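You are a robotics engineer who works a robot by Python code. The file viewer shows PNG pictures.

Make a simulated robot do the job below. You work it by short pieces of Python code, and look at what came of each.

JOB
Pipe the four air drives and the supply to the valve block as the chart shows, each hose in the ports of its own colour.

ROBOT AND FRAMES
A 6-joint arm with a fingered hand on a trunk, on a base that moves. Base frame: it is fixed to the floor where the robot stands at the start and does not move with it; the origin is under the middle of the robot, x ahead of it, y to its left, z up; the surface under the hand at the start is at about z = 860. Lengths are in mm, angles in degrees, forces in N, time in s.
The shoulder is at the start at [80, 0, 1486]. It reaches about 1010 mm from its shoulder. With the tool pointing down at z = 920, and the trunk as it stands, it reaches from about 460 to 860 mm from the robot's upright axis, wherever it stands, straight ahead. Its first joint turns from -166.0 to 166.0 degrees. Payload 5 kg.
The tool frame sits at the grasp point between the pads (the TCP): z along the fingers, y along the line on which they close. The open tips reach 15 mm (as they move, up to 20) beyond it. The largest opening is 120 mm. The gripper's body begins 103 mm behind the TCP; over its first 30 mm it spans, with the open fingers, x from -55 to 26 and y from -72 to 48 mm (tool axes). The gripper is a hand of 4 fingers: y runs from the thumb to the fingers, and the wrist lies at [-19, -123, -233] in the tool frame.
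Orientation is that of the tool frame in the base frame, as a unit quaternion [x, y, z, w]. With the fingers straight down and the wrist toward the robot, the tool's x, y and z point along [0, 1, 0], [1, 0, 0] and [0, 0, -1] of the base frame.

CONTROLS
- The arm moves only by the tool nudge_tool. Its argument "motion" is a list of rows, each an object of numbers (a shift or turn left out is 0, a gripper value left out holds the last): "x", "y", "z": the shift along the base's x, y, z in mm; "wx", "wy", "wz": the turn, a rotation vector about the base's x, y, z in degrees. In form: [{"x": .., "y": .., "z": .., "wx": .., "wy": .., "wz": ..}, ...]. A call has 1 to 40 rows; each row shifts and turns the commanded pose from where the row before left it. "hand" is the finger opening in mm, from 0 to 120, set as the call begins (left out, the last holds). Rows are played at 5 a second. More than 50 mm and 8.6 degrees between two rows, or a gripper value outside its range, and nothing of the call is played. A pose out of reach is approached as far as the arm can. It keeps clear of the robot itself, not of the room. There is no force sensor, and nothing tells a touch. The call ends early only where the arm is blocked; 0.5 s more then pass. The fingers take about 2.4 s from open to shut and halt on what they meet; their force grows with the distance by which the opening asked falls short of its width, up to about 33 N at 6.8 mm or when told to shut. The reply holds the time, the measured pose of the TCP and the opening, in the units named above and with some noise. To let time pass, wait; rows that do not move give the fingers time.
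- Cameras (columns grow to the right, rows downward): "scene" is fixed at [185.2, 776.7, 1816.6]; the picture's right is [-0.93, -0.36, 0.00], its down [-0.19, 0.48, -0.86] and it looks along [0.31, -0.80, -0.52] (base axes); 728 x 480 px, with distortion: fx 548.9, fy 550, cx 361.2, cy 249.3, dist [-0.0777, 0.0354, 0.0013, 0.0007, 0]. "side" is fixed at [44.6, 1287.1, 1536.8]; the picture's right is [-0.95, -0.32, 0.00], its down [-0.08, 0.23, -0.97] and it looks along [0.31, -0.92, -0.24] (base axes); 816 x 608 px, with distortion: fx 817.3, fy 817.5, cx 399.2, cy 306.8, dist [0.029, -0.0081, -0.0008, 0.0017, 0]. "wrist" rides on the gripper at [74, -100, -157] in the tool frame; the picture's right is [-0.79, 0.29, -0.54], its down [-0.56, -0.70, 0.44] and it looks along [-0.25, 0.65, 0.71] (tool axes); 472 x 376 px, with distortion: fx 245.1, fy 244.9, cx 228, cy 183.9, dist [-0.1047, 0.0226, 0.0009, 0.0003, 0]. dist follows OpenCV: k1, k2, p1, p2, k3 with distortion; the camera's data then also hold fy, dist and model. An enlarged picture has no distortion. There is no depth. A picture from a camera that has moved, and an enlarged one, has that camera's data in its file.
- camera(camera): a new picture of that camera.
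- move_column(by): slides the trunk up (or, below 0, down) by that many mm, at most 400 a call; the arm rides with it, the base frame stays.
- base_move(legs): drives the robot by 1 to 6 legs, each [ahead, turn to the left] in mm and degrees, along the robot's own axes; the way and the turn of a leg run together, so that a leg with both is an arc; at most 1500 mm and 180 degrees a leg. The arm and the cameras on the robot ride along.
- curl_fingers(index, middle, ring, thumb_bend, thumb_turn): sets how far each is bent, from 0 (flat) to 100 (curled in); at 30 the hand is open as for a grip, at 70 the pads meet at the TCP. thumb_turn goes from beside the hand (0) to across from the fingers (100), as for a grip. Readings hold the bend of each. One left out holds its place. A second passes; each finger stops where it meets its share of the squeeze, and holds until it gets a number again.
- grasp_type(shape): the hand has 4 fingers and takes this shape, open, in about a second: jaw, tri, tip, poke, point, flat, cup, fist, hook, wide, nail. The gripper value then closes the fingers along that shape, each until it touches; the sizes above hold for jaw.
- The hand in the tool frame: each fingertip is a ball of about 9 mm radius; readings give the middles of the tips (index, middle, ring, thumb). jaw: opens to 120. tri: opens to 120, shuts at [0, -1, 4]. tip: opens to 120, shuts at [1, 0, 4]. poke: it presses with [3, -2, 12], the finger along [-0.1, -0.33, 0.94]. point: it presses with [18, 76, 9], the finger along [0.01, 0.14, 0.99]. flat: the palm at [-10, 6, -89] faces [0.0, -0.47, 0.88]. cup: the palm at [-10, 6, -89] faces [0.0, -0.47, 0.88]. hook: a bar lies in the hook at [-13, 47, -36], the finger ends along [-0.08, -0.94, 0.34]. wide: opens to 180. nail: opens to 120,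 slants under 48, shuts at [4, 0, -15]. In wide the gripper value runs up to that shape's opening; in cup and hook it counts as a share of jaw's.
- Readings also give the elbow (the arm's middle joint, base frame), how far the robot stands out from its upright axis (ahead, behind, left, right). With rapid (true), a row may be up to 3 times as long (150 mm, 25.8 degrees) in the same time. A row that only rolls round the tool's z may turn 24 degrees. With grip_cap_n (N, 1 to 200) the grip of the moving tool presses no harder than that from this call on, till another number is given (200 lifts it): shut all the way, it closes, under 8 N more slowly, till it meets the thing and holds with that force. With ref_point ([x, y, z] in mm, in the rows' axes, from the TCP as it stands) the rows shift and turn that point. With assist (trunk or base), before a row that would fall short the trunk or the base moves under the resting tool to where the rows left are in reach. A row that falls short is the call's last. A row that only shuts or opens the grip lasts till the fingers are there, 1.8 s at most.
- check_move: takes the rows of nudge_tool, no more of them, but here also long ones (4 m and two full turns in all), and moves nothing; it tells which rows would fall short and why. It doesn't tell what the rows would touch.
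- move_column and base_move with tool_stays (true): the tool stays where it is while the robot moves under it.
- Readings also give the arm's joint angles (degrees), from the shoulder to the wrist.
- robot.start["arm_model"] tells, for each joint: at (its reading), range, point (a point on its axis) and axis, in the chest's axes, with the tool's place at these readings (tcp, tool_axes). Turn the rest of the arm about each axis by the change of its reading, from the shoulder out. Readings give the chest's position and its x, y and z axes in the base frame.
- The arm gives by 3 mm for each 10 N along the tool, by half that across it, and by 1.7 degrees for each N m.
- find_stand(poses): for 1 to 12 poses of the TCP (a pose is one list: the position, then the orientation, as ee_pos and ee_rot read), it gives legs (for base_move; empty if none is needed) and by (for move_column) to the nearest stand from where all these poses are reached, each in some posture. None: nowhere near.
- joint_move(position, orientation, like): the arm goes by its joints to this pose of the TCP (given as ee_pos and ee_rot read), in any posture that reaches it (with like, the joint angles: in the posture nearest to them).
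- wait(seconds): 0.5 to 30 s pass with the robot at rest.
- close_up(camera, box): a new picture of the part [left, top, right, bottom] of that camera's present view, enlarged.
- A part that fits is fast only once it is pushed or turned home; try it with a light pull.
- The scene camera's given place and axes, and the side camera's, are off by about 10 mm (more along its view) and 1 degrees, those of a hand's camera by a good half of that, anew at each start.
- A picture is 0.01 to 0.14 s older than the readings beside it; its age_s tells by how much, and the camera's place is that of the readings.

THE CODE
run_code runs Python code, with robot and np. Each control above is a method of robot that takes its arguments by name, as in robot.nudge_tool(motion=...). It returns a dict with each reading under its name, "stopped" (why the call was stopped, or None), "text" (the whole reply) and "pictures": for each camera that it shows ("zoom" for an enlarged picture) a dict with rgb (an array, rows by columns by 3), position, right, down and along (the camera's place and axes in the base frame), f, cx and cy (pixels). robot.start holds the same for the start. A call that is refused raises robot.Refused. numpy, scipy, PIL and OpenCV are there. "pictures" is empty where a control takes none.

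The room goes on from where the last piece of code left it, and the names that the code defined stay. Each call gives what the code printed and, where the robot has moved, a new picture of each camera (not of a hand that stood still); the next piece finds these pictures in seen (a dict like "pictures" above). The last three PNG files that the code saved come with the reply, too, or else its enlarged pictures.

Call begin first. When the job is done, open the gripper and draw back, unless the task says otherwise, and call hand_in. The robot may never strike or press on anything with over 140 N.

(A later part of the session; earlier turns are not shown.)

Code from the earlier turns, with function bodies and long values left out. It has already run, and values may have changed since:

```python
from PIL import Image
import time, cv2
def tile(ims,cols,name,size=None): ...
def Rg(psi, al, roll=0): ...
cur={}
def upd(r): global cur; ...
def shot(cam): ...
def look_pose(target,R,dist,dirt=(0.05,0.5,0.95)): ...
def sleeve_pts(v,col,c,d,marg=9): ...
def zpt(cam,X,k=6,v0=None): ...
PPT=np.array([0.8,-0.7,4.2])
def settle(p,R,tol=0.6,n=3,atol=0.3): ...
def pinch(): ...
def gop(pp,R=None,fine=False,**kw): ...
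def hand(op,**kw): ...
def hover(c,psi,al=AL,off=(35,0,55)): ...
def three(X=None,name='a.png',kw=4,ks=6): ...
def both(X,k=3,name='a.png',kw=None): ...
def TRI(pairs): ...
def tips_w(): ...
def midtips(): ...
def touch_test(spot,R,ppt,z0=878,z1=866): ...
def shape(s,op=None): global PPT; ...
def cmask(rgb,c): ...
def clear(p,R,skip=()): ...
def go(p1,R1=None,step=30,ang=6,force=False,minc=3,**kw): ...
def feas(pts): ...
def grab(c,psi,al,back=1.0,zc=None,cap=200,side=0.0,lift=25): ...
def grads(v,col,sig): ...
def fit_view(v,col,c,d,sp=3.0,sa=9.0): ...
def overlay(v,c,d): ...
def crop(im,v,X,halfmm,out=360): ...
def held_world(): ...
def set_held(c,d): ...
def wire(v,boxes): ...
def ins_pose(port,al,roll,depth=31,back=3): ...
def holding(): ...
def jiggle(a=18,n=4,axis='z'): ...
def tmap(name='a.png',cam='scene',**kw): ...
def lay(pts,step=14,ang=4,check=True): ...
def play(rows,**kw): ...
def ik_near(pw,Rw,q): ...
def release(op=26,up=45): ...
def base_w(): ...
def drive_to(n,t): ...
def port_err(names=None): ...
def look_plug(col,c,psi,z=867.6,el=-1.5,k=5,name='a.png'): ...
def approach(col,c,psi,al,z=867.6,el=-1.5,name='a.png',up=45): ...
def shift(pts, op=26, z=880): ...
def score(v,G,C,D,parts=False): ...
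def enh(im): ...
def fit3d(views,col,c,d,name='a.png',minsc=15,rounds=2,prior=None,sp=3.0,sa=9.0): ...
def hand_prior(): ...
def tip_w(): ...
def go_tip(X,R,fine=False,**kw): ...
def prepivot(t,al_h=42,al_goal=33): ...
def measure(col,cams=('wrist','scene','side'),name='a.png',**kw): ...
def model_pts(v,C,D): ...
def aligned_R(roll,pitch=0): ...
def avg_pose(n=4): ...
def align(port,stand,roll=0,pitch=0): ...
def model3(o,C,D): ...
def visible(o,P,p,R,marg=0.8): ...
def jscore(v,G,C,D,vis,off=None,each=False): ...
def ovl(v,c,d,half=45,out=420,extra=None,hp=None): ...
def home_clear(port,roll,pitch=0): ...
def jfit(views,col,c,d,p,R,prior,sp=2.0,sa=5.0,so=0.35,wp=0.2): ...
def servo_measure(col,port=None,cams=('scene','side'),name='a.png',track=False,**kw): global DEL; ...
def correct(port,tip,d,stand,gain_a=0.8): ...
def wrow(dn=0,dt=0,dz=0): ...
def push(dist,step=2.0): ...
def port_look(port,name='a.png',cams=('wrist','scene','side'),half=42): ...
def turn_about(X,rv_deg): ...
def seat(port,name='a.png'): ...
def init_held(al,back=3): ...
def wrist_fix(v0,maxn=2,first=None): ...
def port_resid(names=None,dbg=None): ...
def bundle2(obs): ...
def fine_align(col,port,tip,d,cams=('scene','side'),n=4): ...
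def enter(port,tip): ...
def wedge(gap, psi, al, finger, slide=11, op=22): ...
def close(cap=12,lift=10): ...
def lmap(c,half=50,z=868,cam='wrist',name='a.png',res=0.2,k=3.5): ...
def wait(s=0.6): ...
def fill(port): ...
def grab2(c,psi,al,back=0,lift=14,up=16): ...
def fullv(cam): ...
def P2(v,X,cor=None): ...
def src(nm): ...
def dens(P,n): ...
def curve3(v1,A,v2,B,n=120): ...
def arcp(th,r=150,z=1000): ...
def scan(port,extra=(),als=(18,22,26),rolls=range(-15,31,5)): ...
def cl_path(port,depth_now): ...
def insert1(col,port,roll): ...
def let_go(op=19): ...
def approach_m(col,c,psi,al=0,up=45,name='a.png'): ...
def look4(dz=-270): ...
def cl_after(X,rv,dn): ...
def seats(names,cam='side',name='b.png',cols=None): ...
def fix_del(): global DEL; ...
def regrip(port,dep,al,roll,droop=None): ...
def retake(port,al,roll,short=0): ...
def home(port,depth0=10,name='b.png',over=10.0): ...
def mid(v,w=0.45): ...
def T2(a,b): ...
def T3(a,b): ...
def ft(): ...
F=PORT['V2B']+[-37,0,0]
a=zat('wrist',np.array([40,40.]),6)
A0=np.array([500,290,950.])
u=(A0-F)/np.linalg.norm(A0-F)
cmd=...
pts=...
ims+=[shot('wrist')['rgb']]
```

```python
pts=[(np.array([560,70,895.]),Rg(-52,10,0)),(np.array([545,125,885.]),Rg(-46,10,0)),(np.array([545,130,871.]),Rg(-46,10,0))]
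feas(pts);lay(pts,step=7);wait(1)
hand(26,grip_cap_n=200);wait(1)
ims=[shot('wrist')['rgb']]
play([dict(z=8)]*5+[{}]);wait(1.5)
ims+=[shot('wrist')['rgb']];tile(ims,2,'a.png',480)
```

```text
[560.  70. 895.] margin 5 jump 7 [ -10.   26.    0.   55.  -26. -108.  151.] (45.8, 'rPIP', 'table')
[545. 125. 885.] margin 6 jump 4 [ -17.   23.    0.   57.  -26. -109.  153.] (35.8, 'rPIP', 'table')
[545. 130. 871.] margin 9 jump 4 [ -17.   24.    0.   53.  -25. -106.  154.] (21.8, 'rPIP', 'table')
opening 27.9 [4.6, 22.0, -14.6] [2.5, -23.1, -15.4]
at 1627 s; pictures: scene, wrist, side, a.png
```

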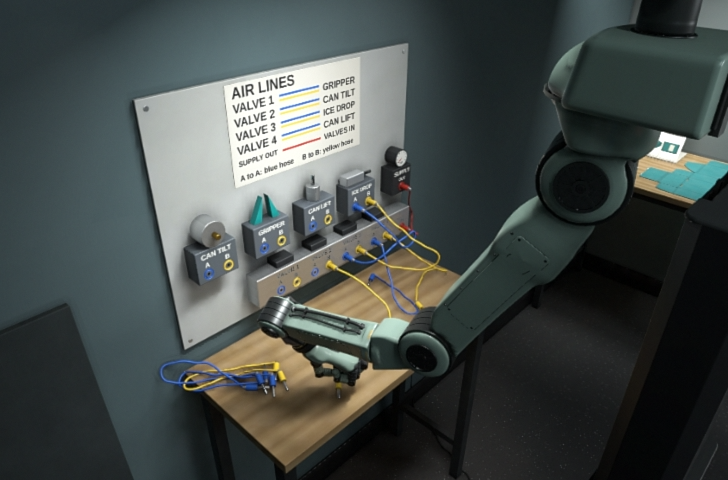

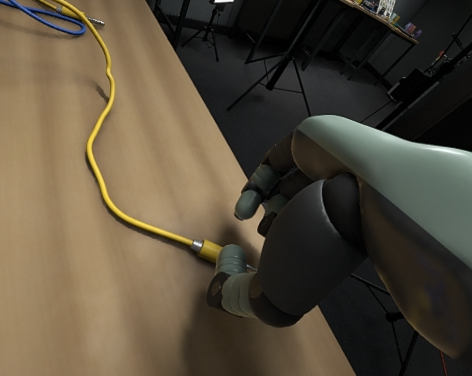

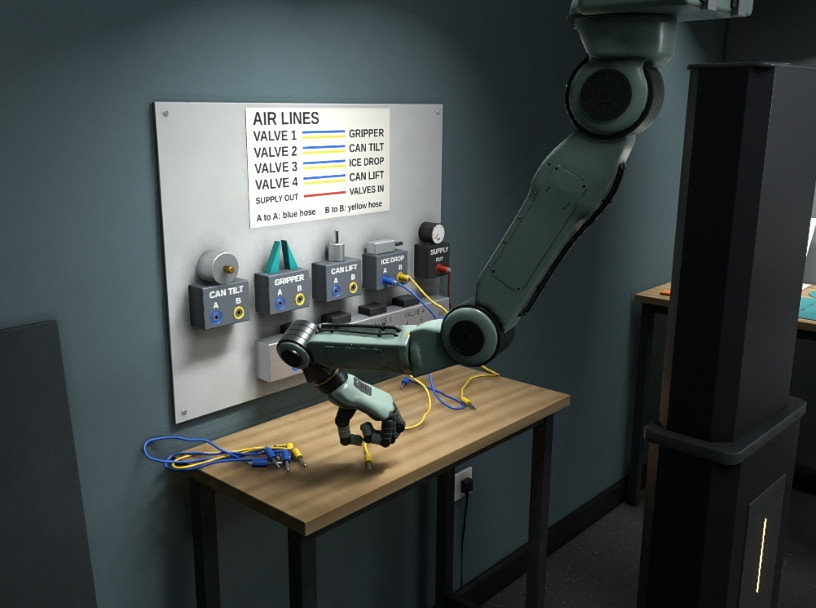

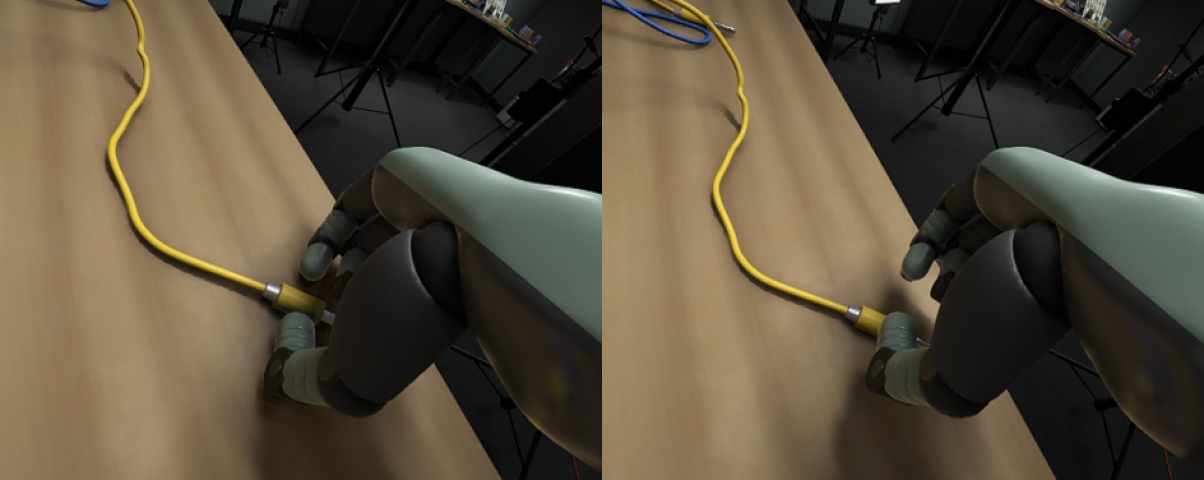

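```python
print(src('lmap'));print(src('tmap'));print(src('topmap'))
R=Rg(40,5);p=look_pose([720,260,865],R,300,dirt=(0.1,0.45,0.95));print(p)
play([dict(z=20)]*3+[{}])
feas([(p+R@PPT,R)]);go(p,R);wait(0.5)
seats(['V2B','V3A','V3B'],'side','b.png')
lmap((730,270),170,0.35,1.6)
```

```text
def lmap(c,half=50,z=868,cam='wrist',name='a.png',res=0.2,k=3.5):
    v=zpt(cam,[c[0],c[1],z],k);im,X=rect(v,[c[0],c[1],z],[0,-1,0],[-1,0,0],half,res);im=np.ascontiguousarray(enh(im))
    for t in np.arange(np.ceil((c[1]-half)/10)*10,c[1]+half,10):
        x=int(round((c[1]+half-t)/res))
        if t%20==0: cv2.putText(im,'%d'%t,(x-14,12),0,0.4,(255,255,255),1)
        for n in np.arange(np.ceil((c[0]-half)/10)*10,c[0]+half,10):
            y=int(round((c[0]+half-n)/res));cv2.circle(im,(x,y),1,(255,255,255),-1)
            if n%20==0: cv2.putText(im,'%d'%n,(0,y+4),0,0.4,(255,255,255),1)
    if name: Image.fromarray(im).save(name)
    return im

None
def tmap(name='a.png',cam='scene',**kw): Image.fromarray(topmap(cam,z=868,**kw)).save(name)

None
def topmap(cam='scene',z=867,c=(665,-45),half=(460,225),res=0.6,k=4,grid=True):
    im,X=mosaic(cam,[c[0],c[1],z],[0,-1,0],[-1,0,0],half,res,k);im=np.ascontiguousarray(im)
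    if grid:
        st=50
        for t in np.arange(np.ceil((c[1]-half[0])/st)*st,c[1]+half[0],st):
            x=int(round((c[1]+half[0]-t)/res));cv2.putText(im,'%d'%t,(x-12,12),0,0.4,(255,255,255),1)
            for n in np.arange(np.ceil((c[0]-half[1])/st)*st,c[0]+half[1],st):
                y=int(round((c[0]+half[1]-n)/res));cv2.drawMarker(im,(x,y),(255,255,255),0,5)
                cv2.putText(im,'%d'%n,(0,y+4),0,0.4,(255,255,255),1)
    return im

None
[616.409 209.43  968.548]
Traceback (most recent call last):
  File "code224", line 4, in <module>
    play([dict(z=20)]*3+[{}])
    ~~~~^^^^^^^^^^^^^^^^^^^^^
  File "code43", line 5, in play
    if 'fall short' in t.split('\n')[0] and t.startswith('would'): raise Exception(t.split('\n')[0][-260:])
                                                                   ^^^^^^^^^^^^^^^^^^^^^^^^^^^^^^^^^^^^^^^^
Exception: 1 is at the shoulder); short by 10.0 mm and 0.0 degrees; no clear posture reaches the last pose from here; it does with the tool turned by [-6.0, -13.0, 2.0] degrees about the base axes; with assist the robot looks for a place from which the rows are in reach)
at 1627 s; pictures: scene, wrist, side
```

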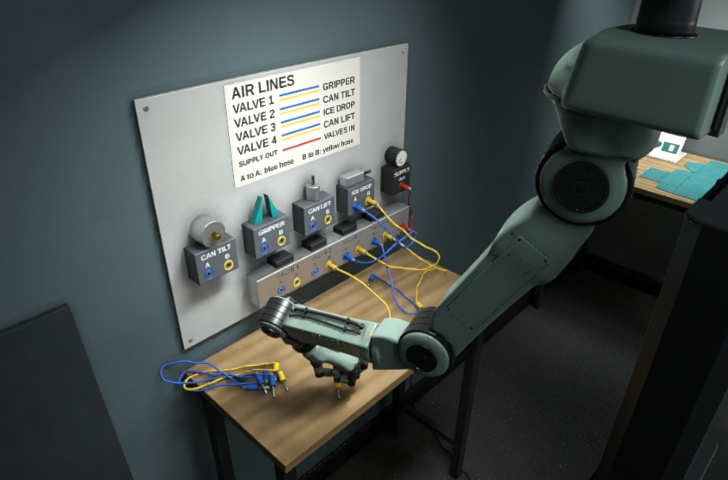

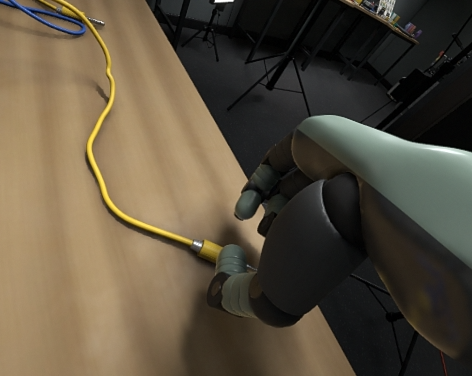

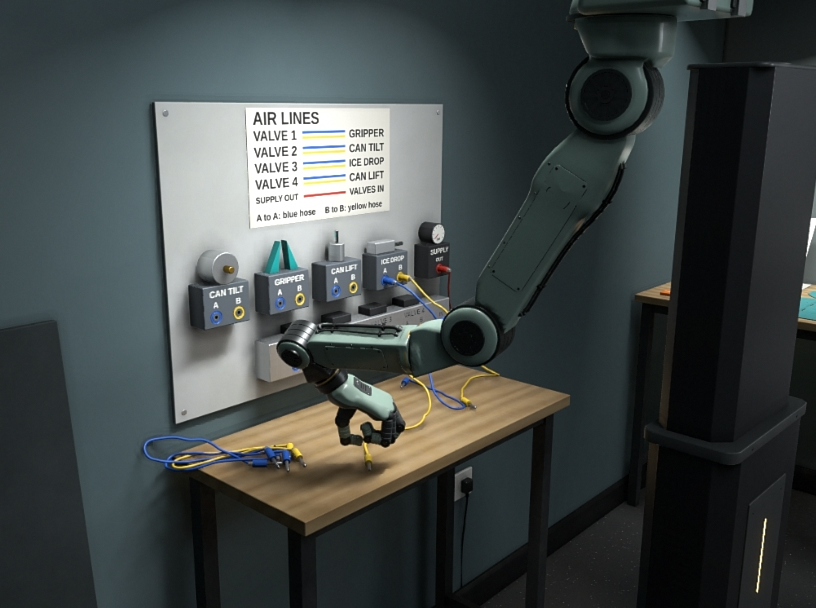

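```python
lay([(np.array([550,130,945.]),Rg(-15,15))],step=14,ang=6)
R=Rg(40,5);p=look_pose([720,270,865],R,300,dirt=(0.1,0.45,0.95))
go(p,R);wait(0.5)
seats(['V2B','V3A','V3B'],'side','b.png')
im=lmap((750,290),150,res=0.3,k=1.5)
```

```text
at 1631 s; pictures: scene, wrist, side, b.png, a.png
```

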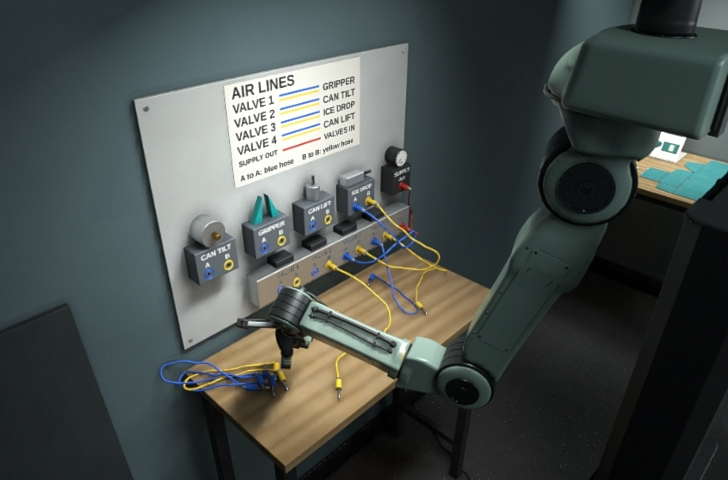

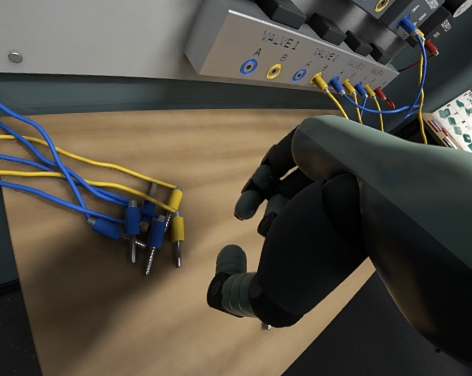

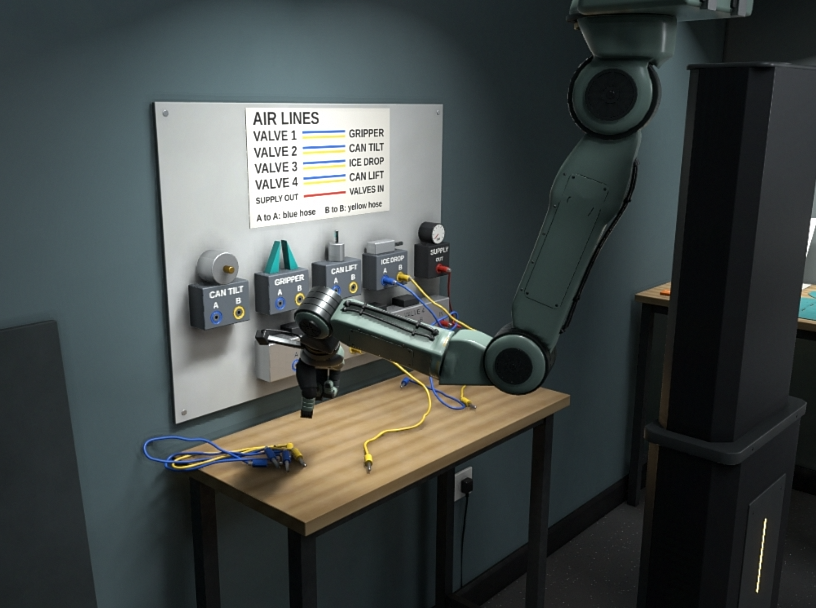

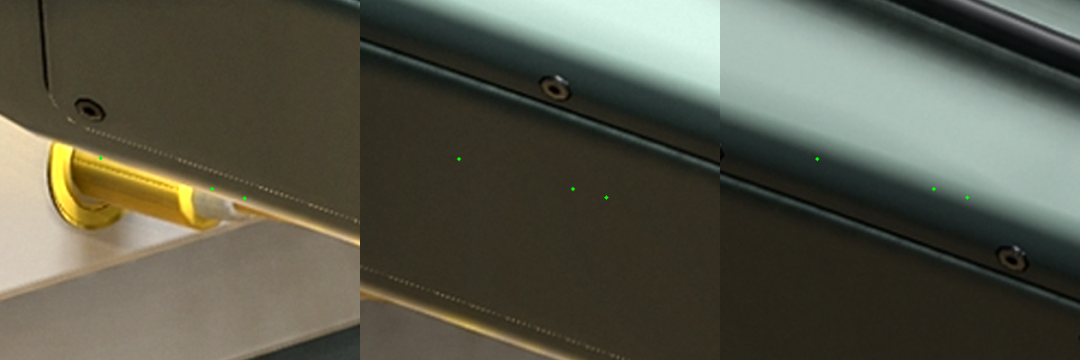

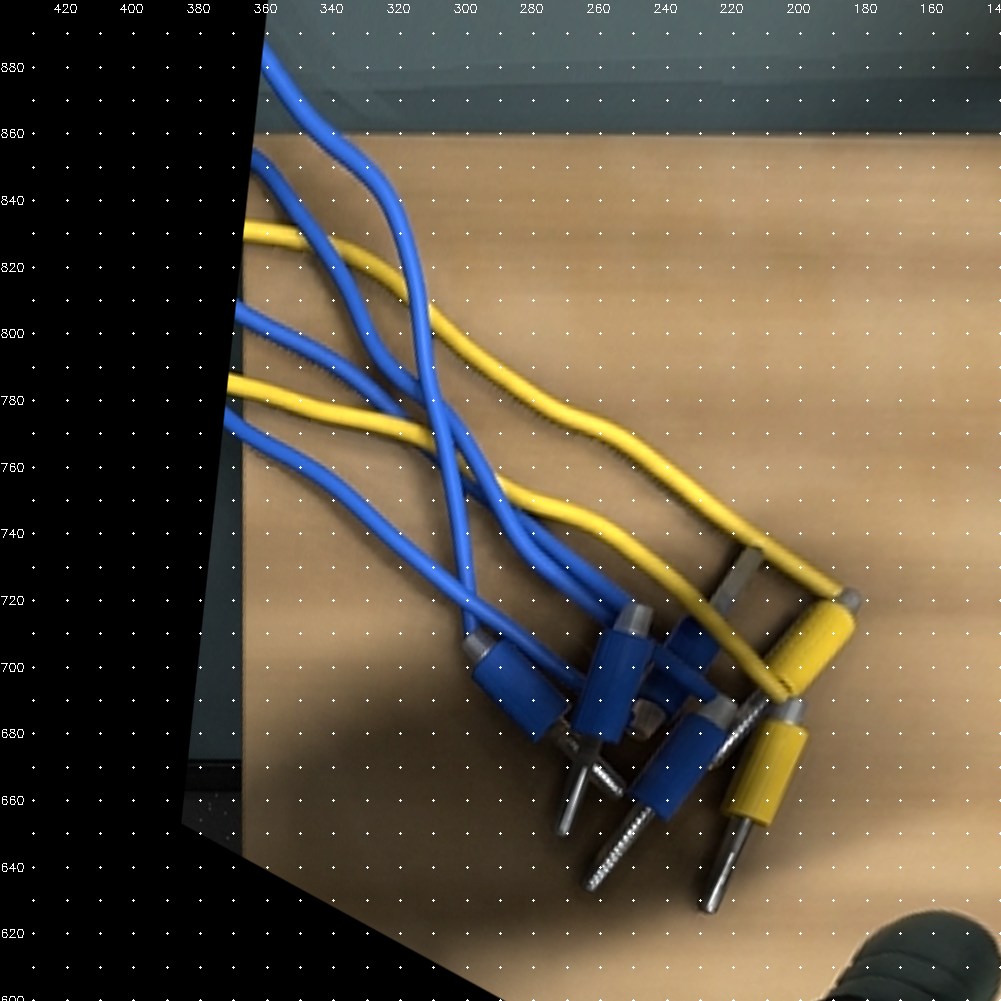

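```python
R=Rg(55,8);p=look_pose([760,340,865],R,320,dirt=(0.1,0.35,0.95));print(p)
feas([(p+R@PPT,R)]);go(p,R);wait(0.5)
im=lmap((790,350),150,res=0.3,k=1.6,name='a.png')
vs=both(np.array([770,310,880.]),5.5,'b.png')
v=zpt('wrist',[690,235,870],4.5);Image.fromarray(cv2.resize(enh(v['rgb']),None,fx=2,fy=2)).save('c.png')
```

```text
[680.517 244.077 990.759]
[ 681.  246. 1007.] margin 31 jump 5 [-20.  16.   0.  88. -26. -77.  56.] (90.2, 'iMCP', 'tilt')
at 1634 s; pictures: scene, wrist, side, a.png, b.png, c.png
```

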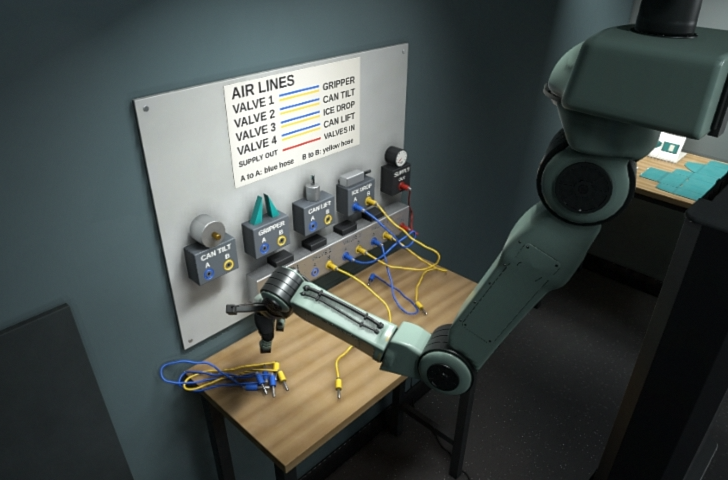

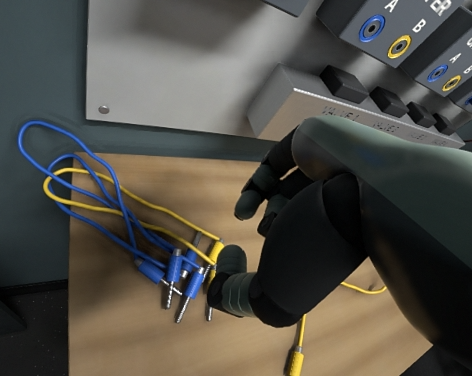

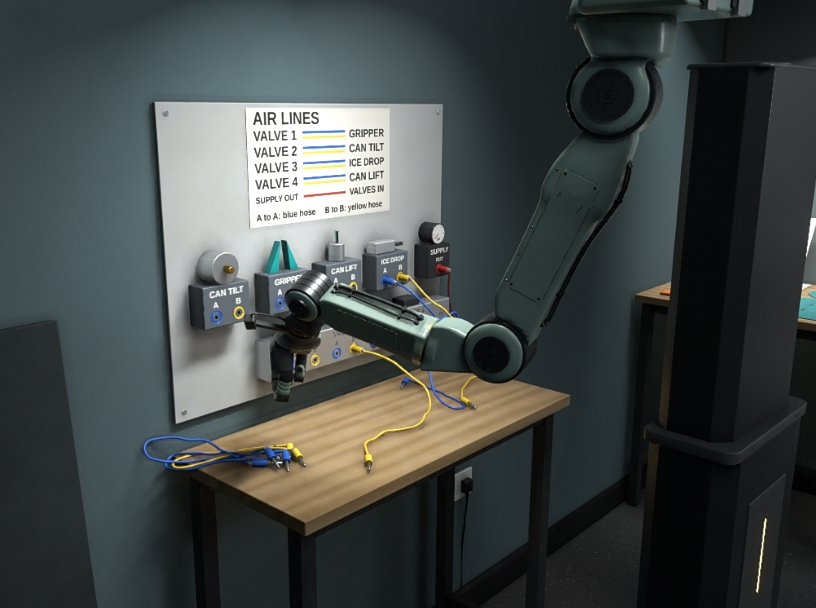

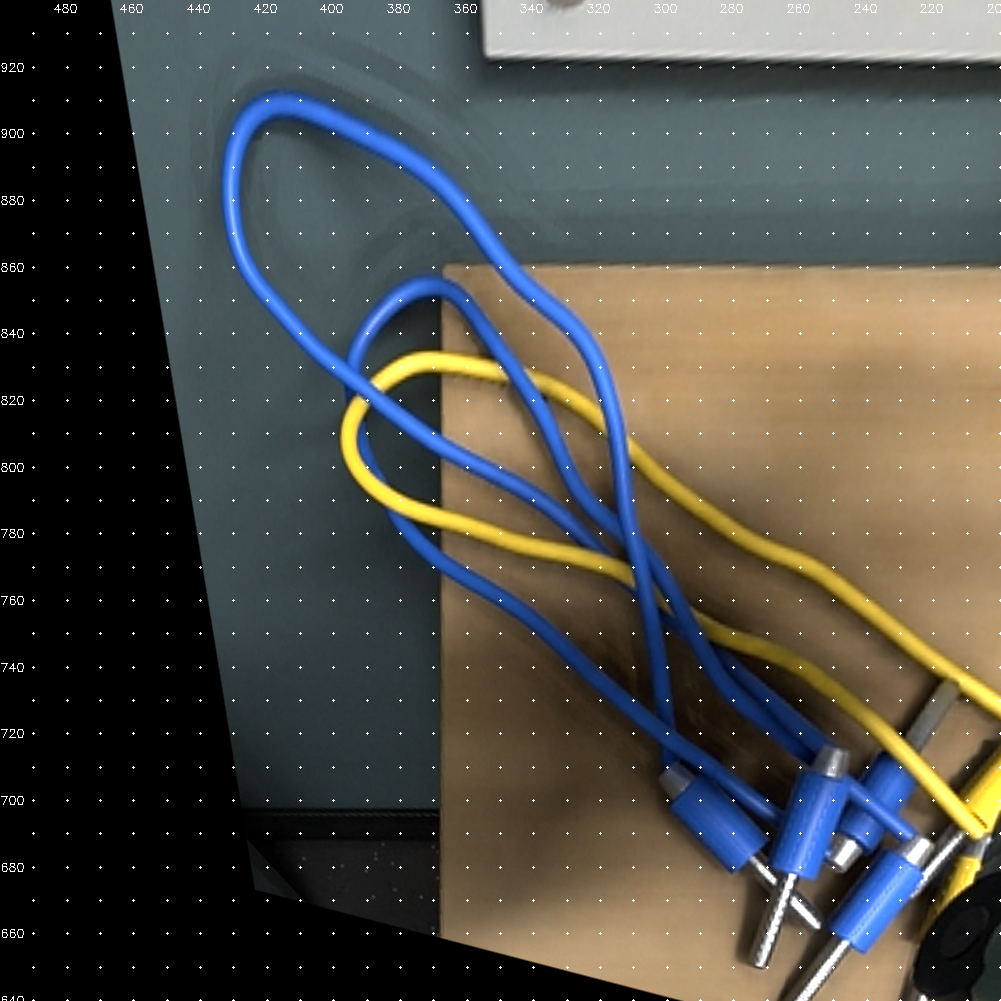

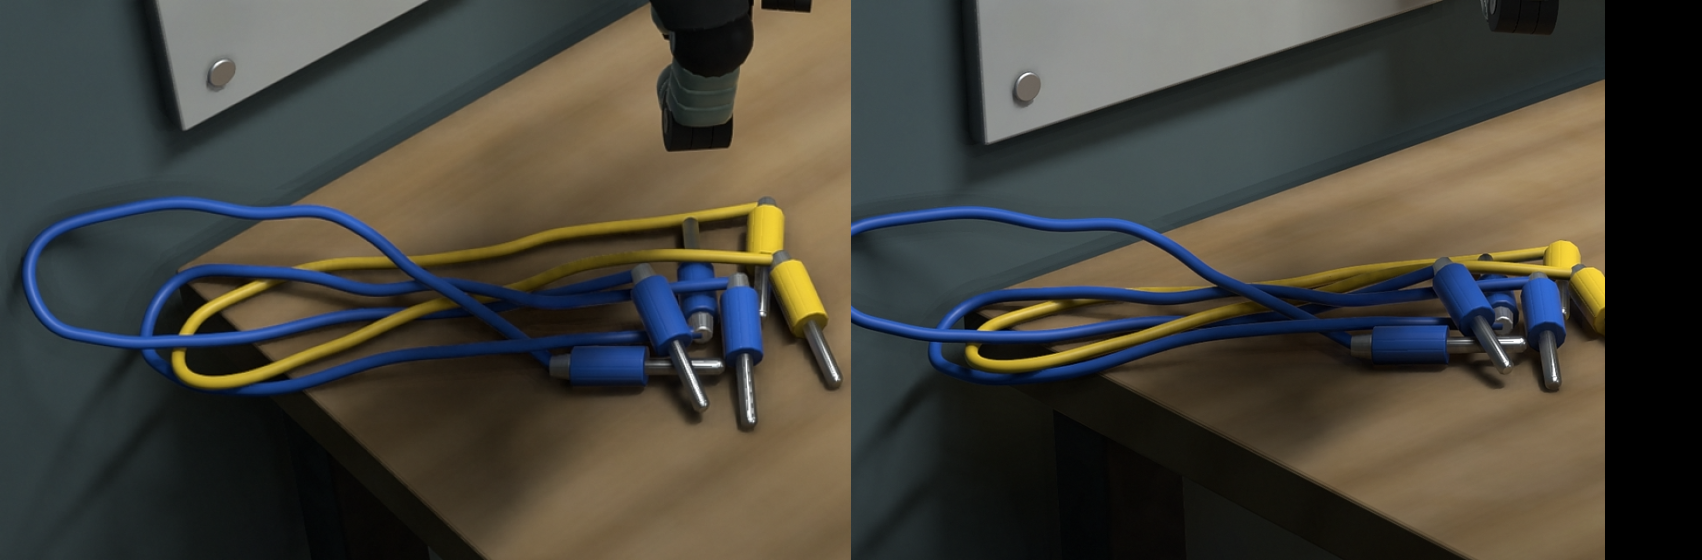

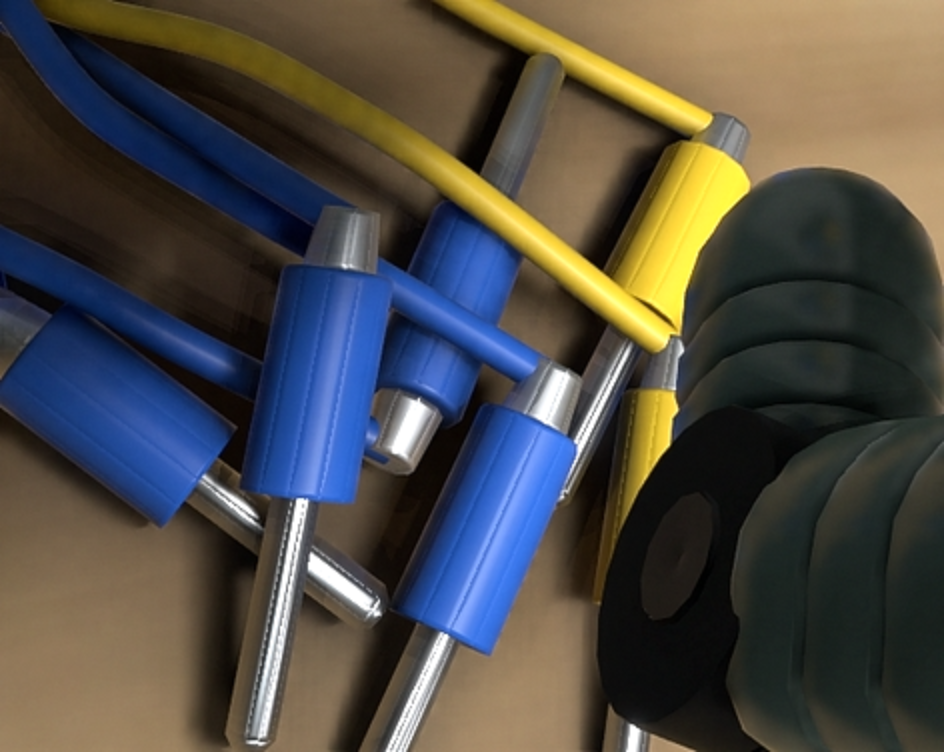

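```python
X=np.array([770,310,885.])
v1=zpt('wrist',X,2.6);v2=zpt('side',X,8)
tile([enh(v1['rgb'])],1,'a.png',752);tile([enh(v2['rgb'])],1,'b.png',758)
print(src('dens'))
```

```text
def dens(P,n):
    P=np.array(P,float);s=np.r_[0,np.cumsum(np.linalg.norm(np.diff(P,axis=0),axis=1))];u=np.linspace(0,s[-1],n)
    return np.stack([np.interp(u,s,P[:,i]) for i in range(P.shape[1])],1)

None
at 1634 s; pictures: a.png, b.png
```

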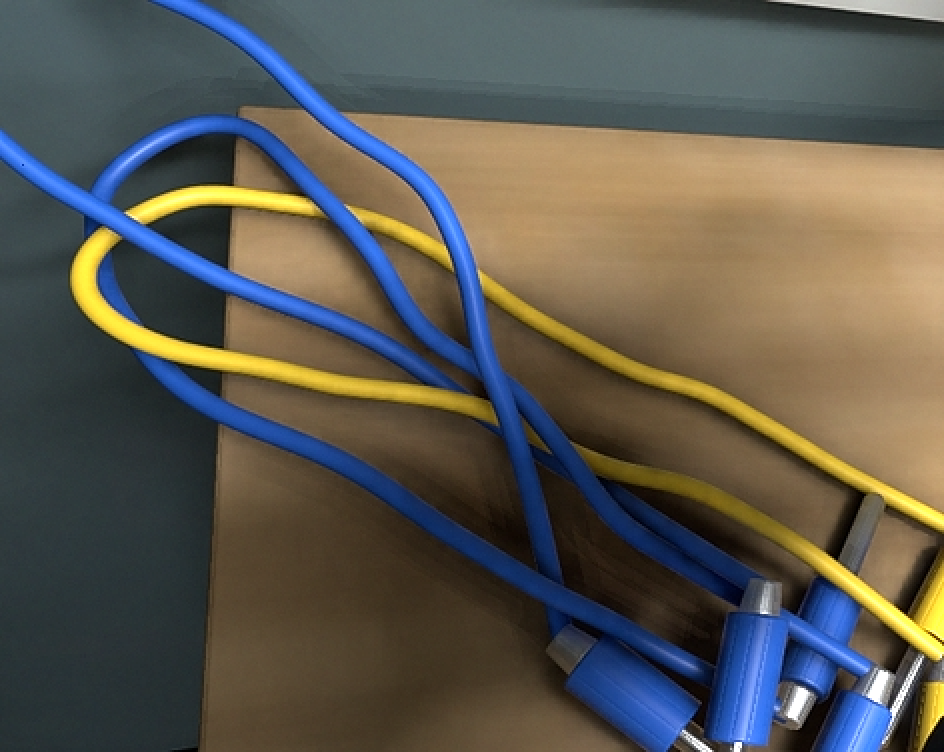

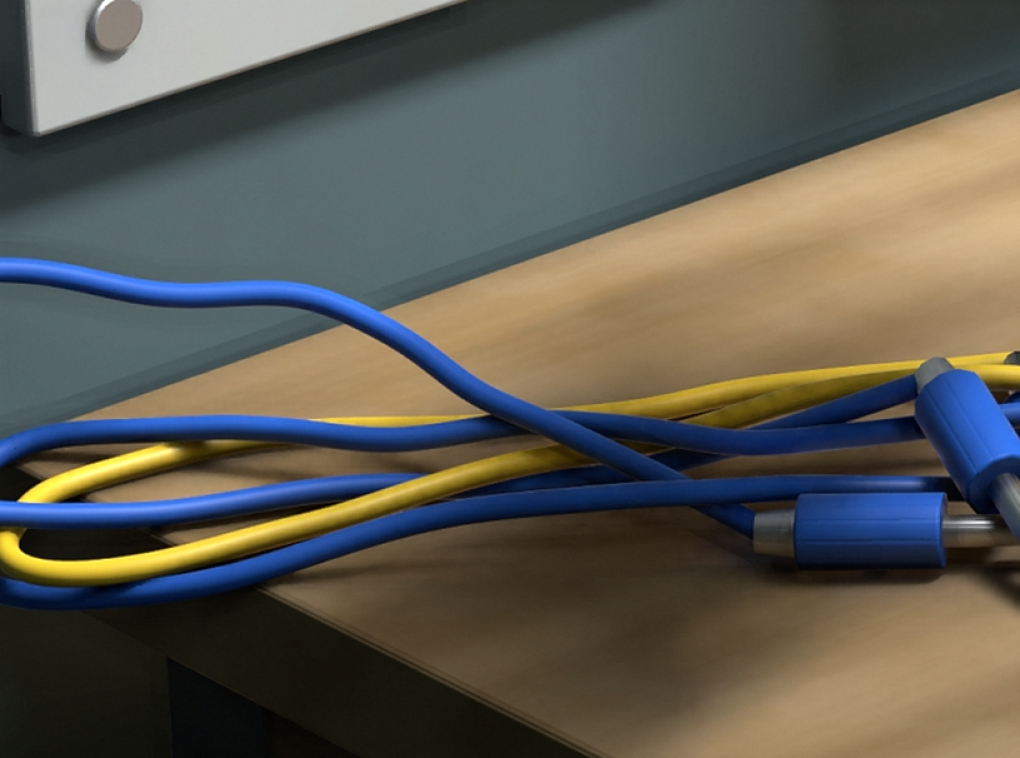

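```python
A=np.array([(556,630),(545,560),(525,470),(495,385),(472,300),(450,225),(415,175),(345,130),(290,80),(230,30)])*0.5
B=np.array([(755,528),(680,485),(580,440),(490,398),(440,365),(380,325),(300,295),(200,293),(110,285),(30,270)])*606/758
C=curve3(v1,A,v2,B,n=80);print(dens(C,16).round())
A=np.array([(250,125),(300,175),(350,225),(385,275),(420,330),(470,365),(520,400),(570,455),(610,510),(680,560),(745,598)])*0.5
B=np.array([(90,432),(200,425),(280,430),(340,436),(400,440),(480,432),(560,420),(640,428),(720,440),(820,436),(915,428)])*606/758
C2=curve3(v1,A,v2,B,n=80);print(dens(C2,12).round())
```

```text
[[710. 300. 870.]
 [720. 301. 871.]
 [732. 303. 873.]
 [743. 304. 874.]
 [754. 306. 876.]
 [765. 309. 878.]
 [776. 312. 880.]
 [786. 314. 884.]
 [796. 317. 889.]
 [807. 320. 891.]
 [816. 325. 894.]
 [824. 332. 894.]
 [831. 342. 896.]
 [839. 349. 897.]
 [847. 357. 899.]
 [853. 366. 903.]]
[[846. 360. 869.]
 [835. 351. 868.]
 [822. 342. 870.]
 [808. 335. 871.]
 [794. 329. 872.]
 [781. 319. 872.]
 [770. 308. 875.]
 [757. 299. 876.]
 [744. 291. 875.]
 [731. 281. 875.]
 [720. 270. 875.]
 [709. 258. 876.]]
at 1634 s; pictures: none, as the robot has not moved
```

```python
shape('tip',22)
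g=np.array([802,318.5,890.5]);R=Rg(18,24)
feas([(g+[-25,-8,45],R),(g,R),(np.array([790,320,960.]),R),(np.array([740,320,1040.]),Rg(18,28))])
lay([(g+[-25,-8,45],R)],step=16);gop(g+[-4,-1,12],R,fine=True,step=8);wait(0.3)
a=zpt('wrist',g,3.5)['rgb']
gop(g+[0,0,-1],R,fine=True,step=5);wait(0.3)
tile([a,zpt('wrist',g,3.5)['rgb'],zpt('side',g,9)['rgb'],zpt('scene',g,9)['rgb']],2,'a.png',440)
```

```text
opening 22.1 [1.4, 18.7, 5.1] [0.0, -22.1, 3.1]
[777. 310. 936.] margin 35 jump 13 [-28.  39.   0.  37. -44. -67. 122.] (69.9, 'iPIP', 'panel')
[802. 318. 890.] margin -99 jump 999 [-28.  39.   0.  37. -44. -67. 122.] (44.9, 'iPIP', 'panel')
[790. 320. 960.] margin -99 jump 999 [-28.  39.   0.  37. -44. -67. 122.] (48.9, 'iPIP', 'panel')
[ 740.  320. 1040.] margin 31 jump 12 [-31.  28.   0.  73. -42. -84. 109.] (54.3, 'iMCP', 'tilt')
Traceback (most recent call last):
  File "code229", line 5, in <module>
    lay([(g+[-25,-8,45],R)],step=16);gop(g+[-4,-1,12],R,fine=True,step=8);wait(0.3)
                                     ~~~^^^^^^^^^^^^^^^^^^^^^^^^^^^^^^^^^
  File "code17", line 15, in gop
    r=go(p,R,**kw)
  File "code29", line 24, in go
    if (mm<0.2 or jm>30) and not force: raise Exception('path infeasible margin %.1f jump %.1f'%(mm,jm))
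                                        ^^^^^^^^^^^^^^^^^^^^^^^^^^^^^^^^^^^^^^^^^^^^^^^^^^^^^^^^^^^^^^^^
Exception: path infeasible margin -99.0 jump 999.0
at 1640 s; pictures: scene, wrist, side
```

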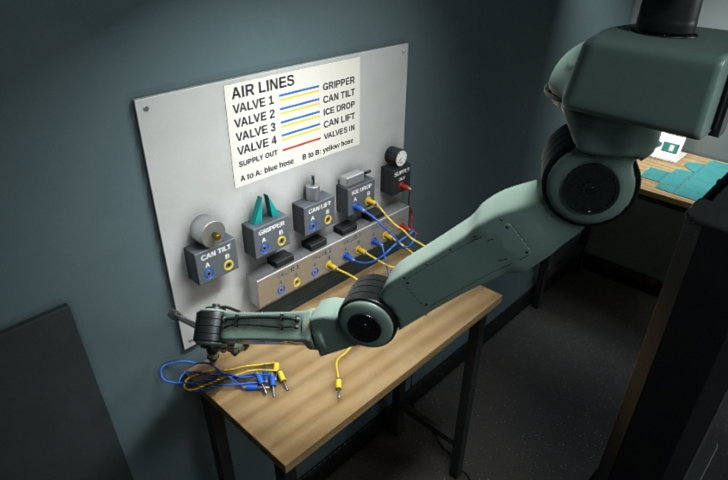

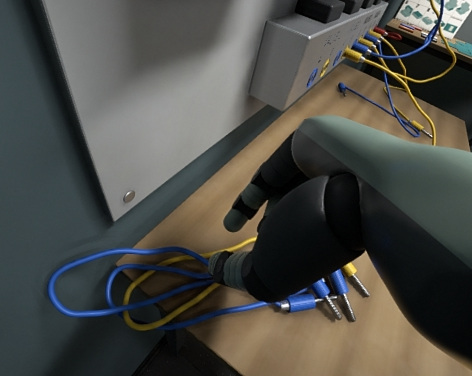

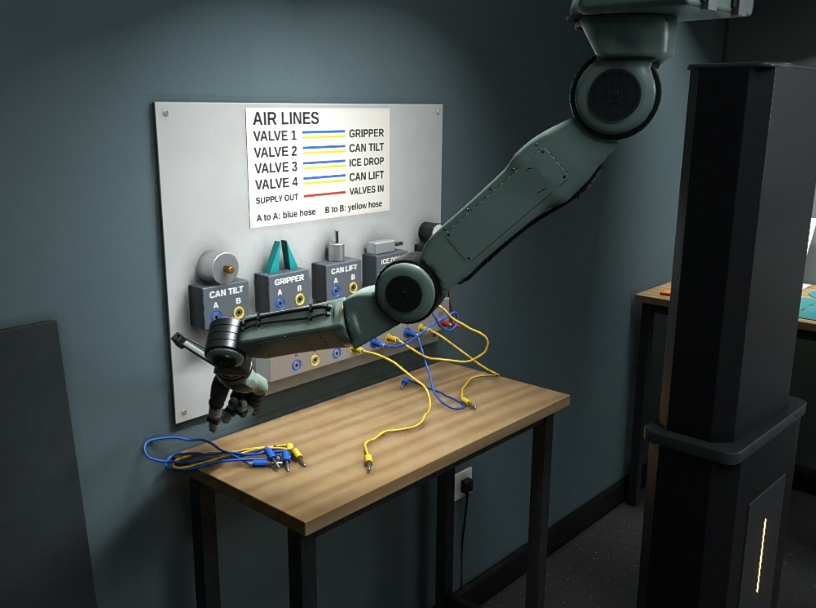

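```python
upd(robot.move_column(by=-70,tool_stays=True));print(pinch(),cur['joint angles'],cur['chest position'])
feas([(g,R),(np.array([790,320,960.]),R),(np.array([740,320,1040.]),Rg(18,28))])
gop(g+[-4,-1,14],R,fine=True,step=8);wait(0.3)
a=zpt('wrist',g,3.5)['rgb']
gop(g+[0,0,-1],R,fine=True,step=5);wait(0.3)
tile([a,zpt('wrist',g,3.5)['rgb'],zpt('side',g,9)['rgb'],zpt('scene',g,9)['rgb']],2,'a.png',440)
```

```text
[778.559 309.575 936.592] [-28.2, 35.7, 0.0, 56.0, -40.9, -77.9, 110.7] [52.9, 106.3, 1481.0]
[802. 318. 890.] margin 28 jump 16 [-28.  45.   0.  30. -45. -66. 122.] (44.9, 'iPIP', 'panel')
[790. 320. 960.] margin 36 jump 11 [-28.  39.   0.  55. -41. -79. 110.] (48.9, 'iPIP', 'panel')
[ 740.  320. 1040.] margin 23 jump 8 [-31.  30.   0.  82. -42. -92. 102.] (54.3, 'iMCP', 'tilt')
at 1649 s; pictures: scene, wrist, side, a.png
```

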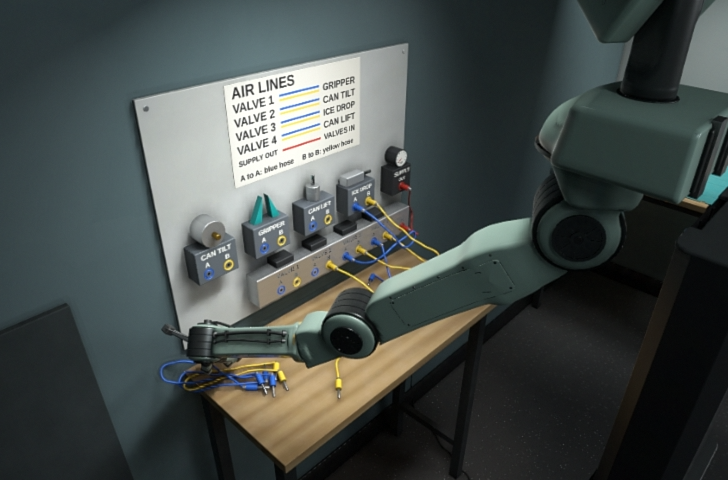

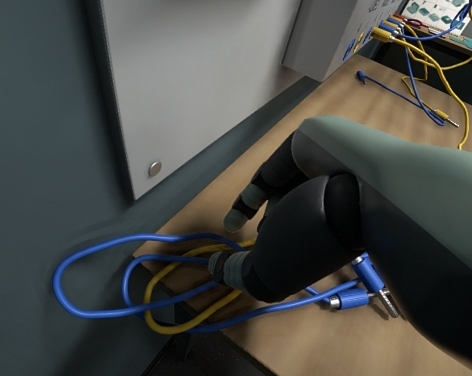

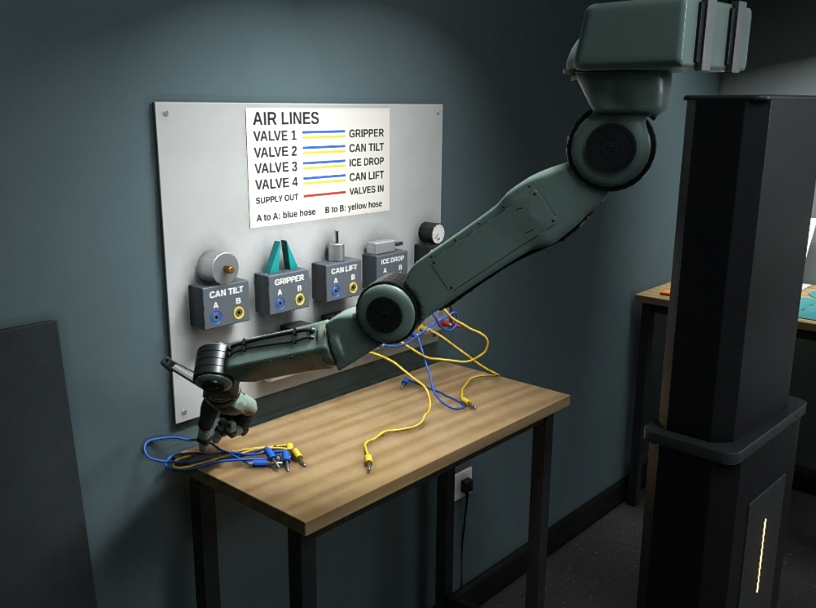

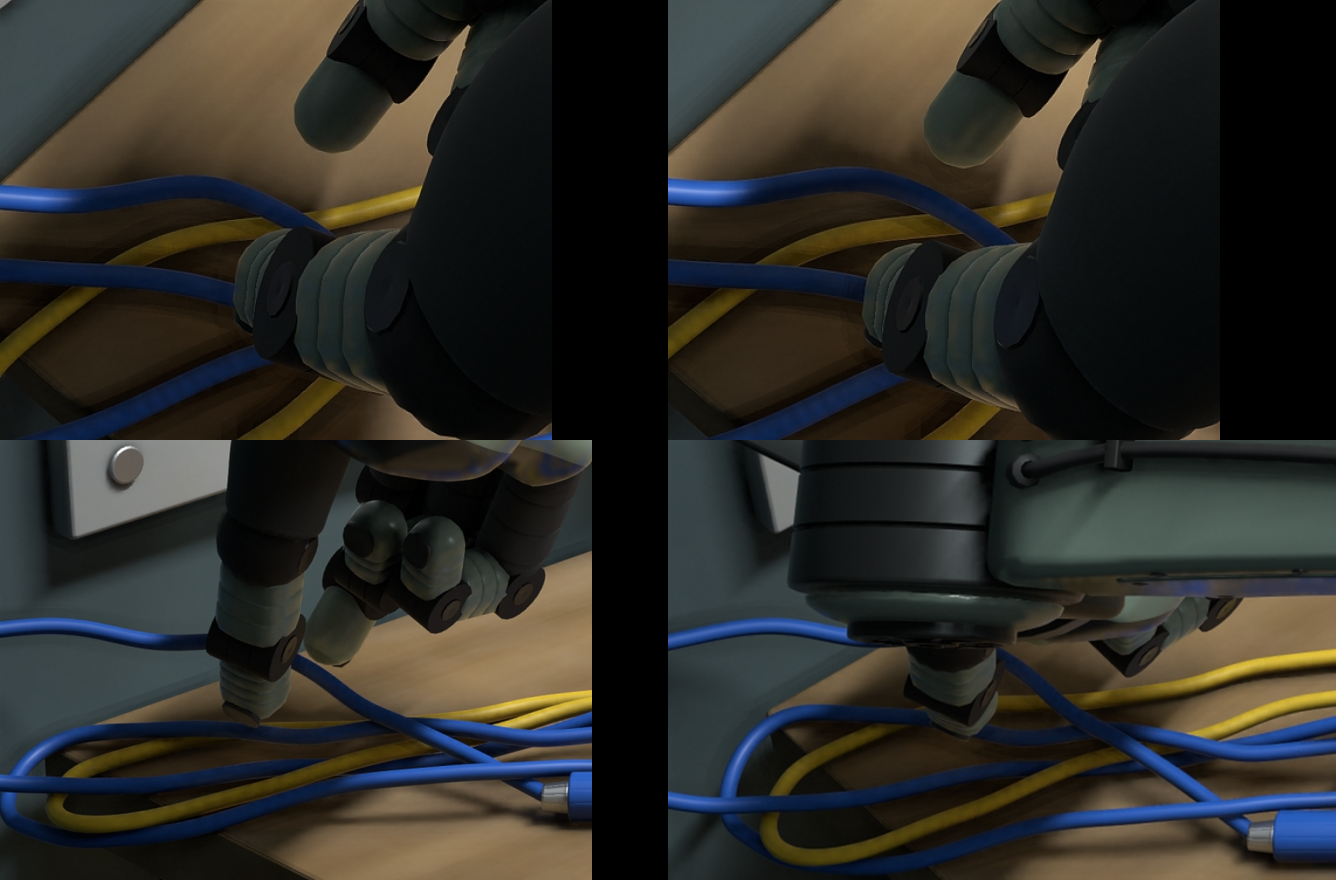

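```python
close(8,0)
ims=[]
for pt,RR in [((812,325,915),R),((812,335,950),R)]:
    lay([(np.array(pt,float),RR)],step=6);wait(0.5);print(cur['opening'],ft())
    ims.append(zpt('side',np.array([750,300,900.]),5.5)['rgb'])
tile(ims,2,'a.png',520)
```

```text
closed 0.1 [2.7, 8.2, 5.7] [0.0, -10.8, 4.4]
0.1 19.0
0.1 19.0
at 1656 s; pictures: scene, wrist, side, a.png
```

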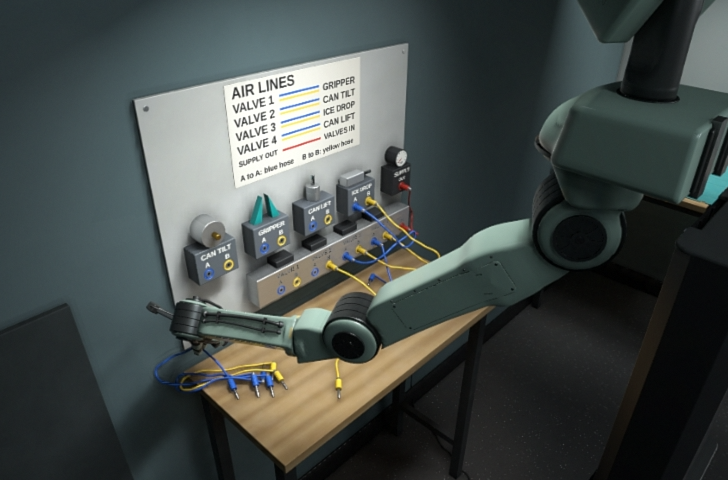

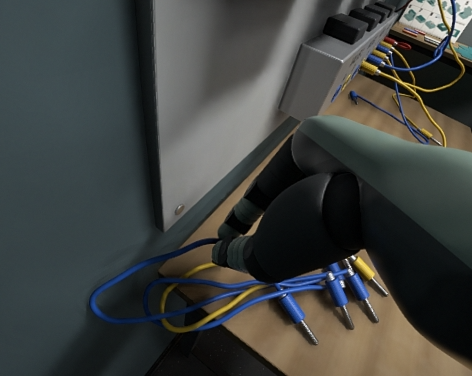

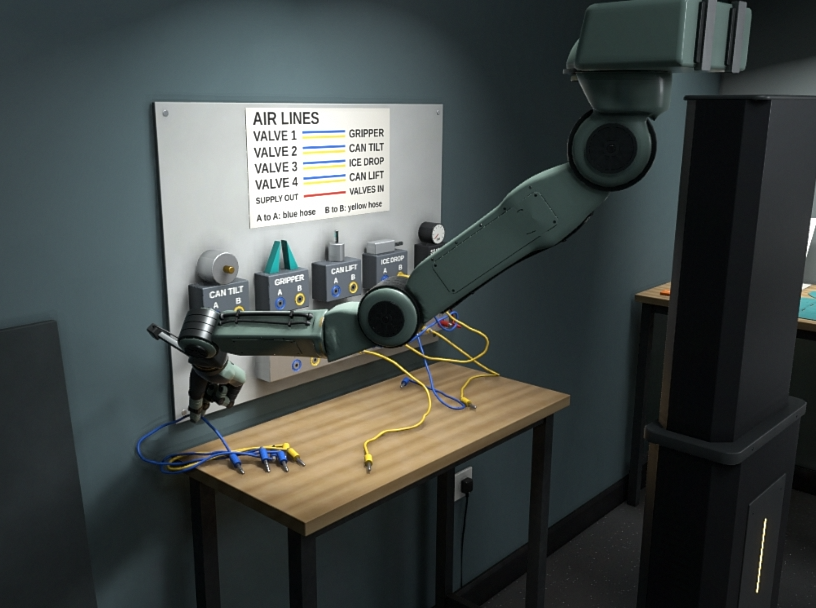

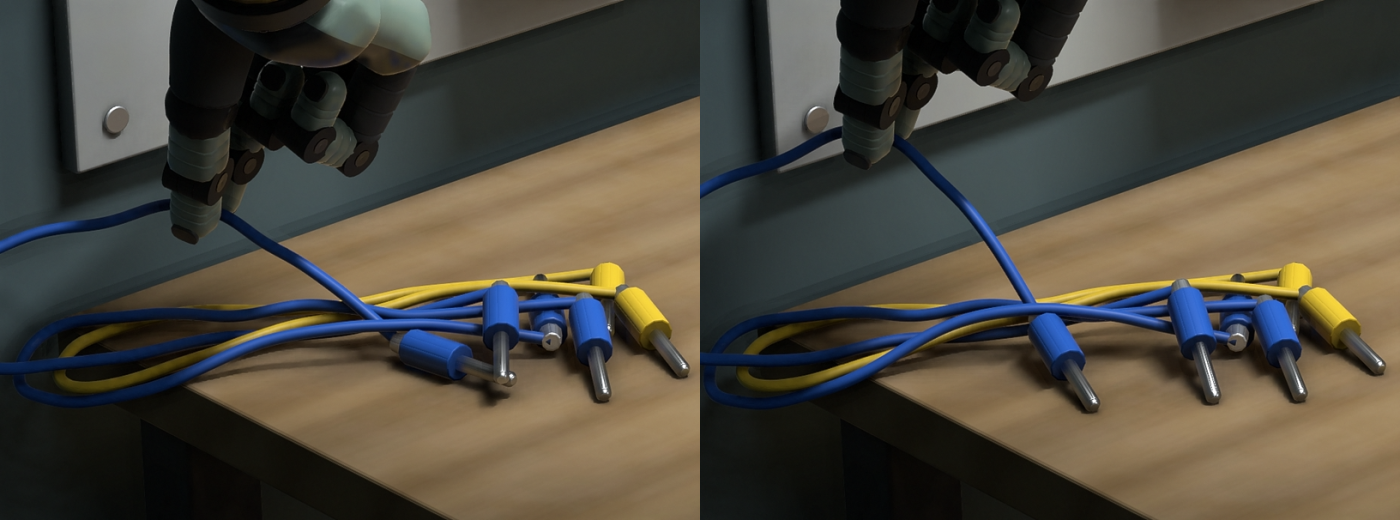

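```python
ims=[]
pts=[(np.array([795,330,990.]),R),(np.array([765,322,1022.]),Rg(18,28))]
feas(pts)
for pt in pts:
    lay([pt],step=6);wait(0.7);print(cur['opening'],ft())
    ims.append(zpt('side',np.array([750,300,920.]),5)['rgb'])
tile(ims,2,'a.png',520)
```

```text
[795. 330. 990.] margin 32 jump 9 [-29.  40.   0.  57. -41. -83. 108.] (32.7, 'iMCP', 'tilt')
[ 765.  322. 1022.] margin 27 jump 9 [-30.  33.   0.  74. -41. -88. 105.] (42.4, 'iMCP', 'tilt')
0.1 19.0
0.1 19.0
at 1663 s; pictures: scene, wrist, side, a.png
```

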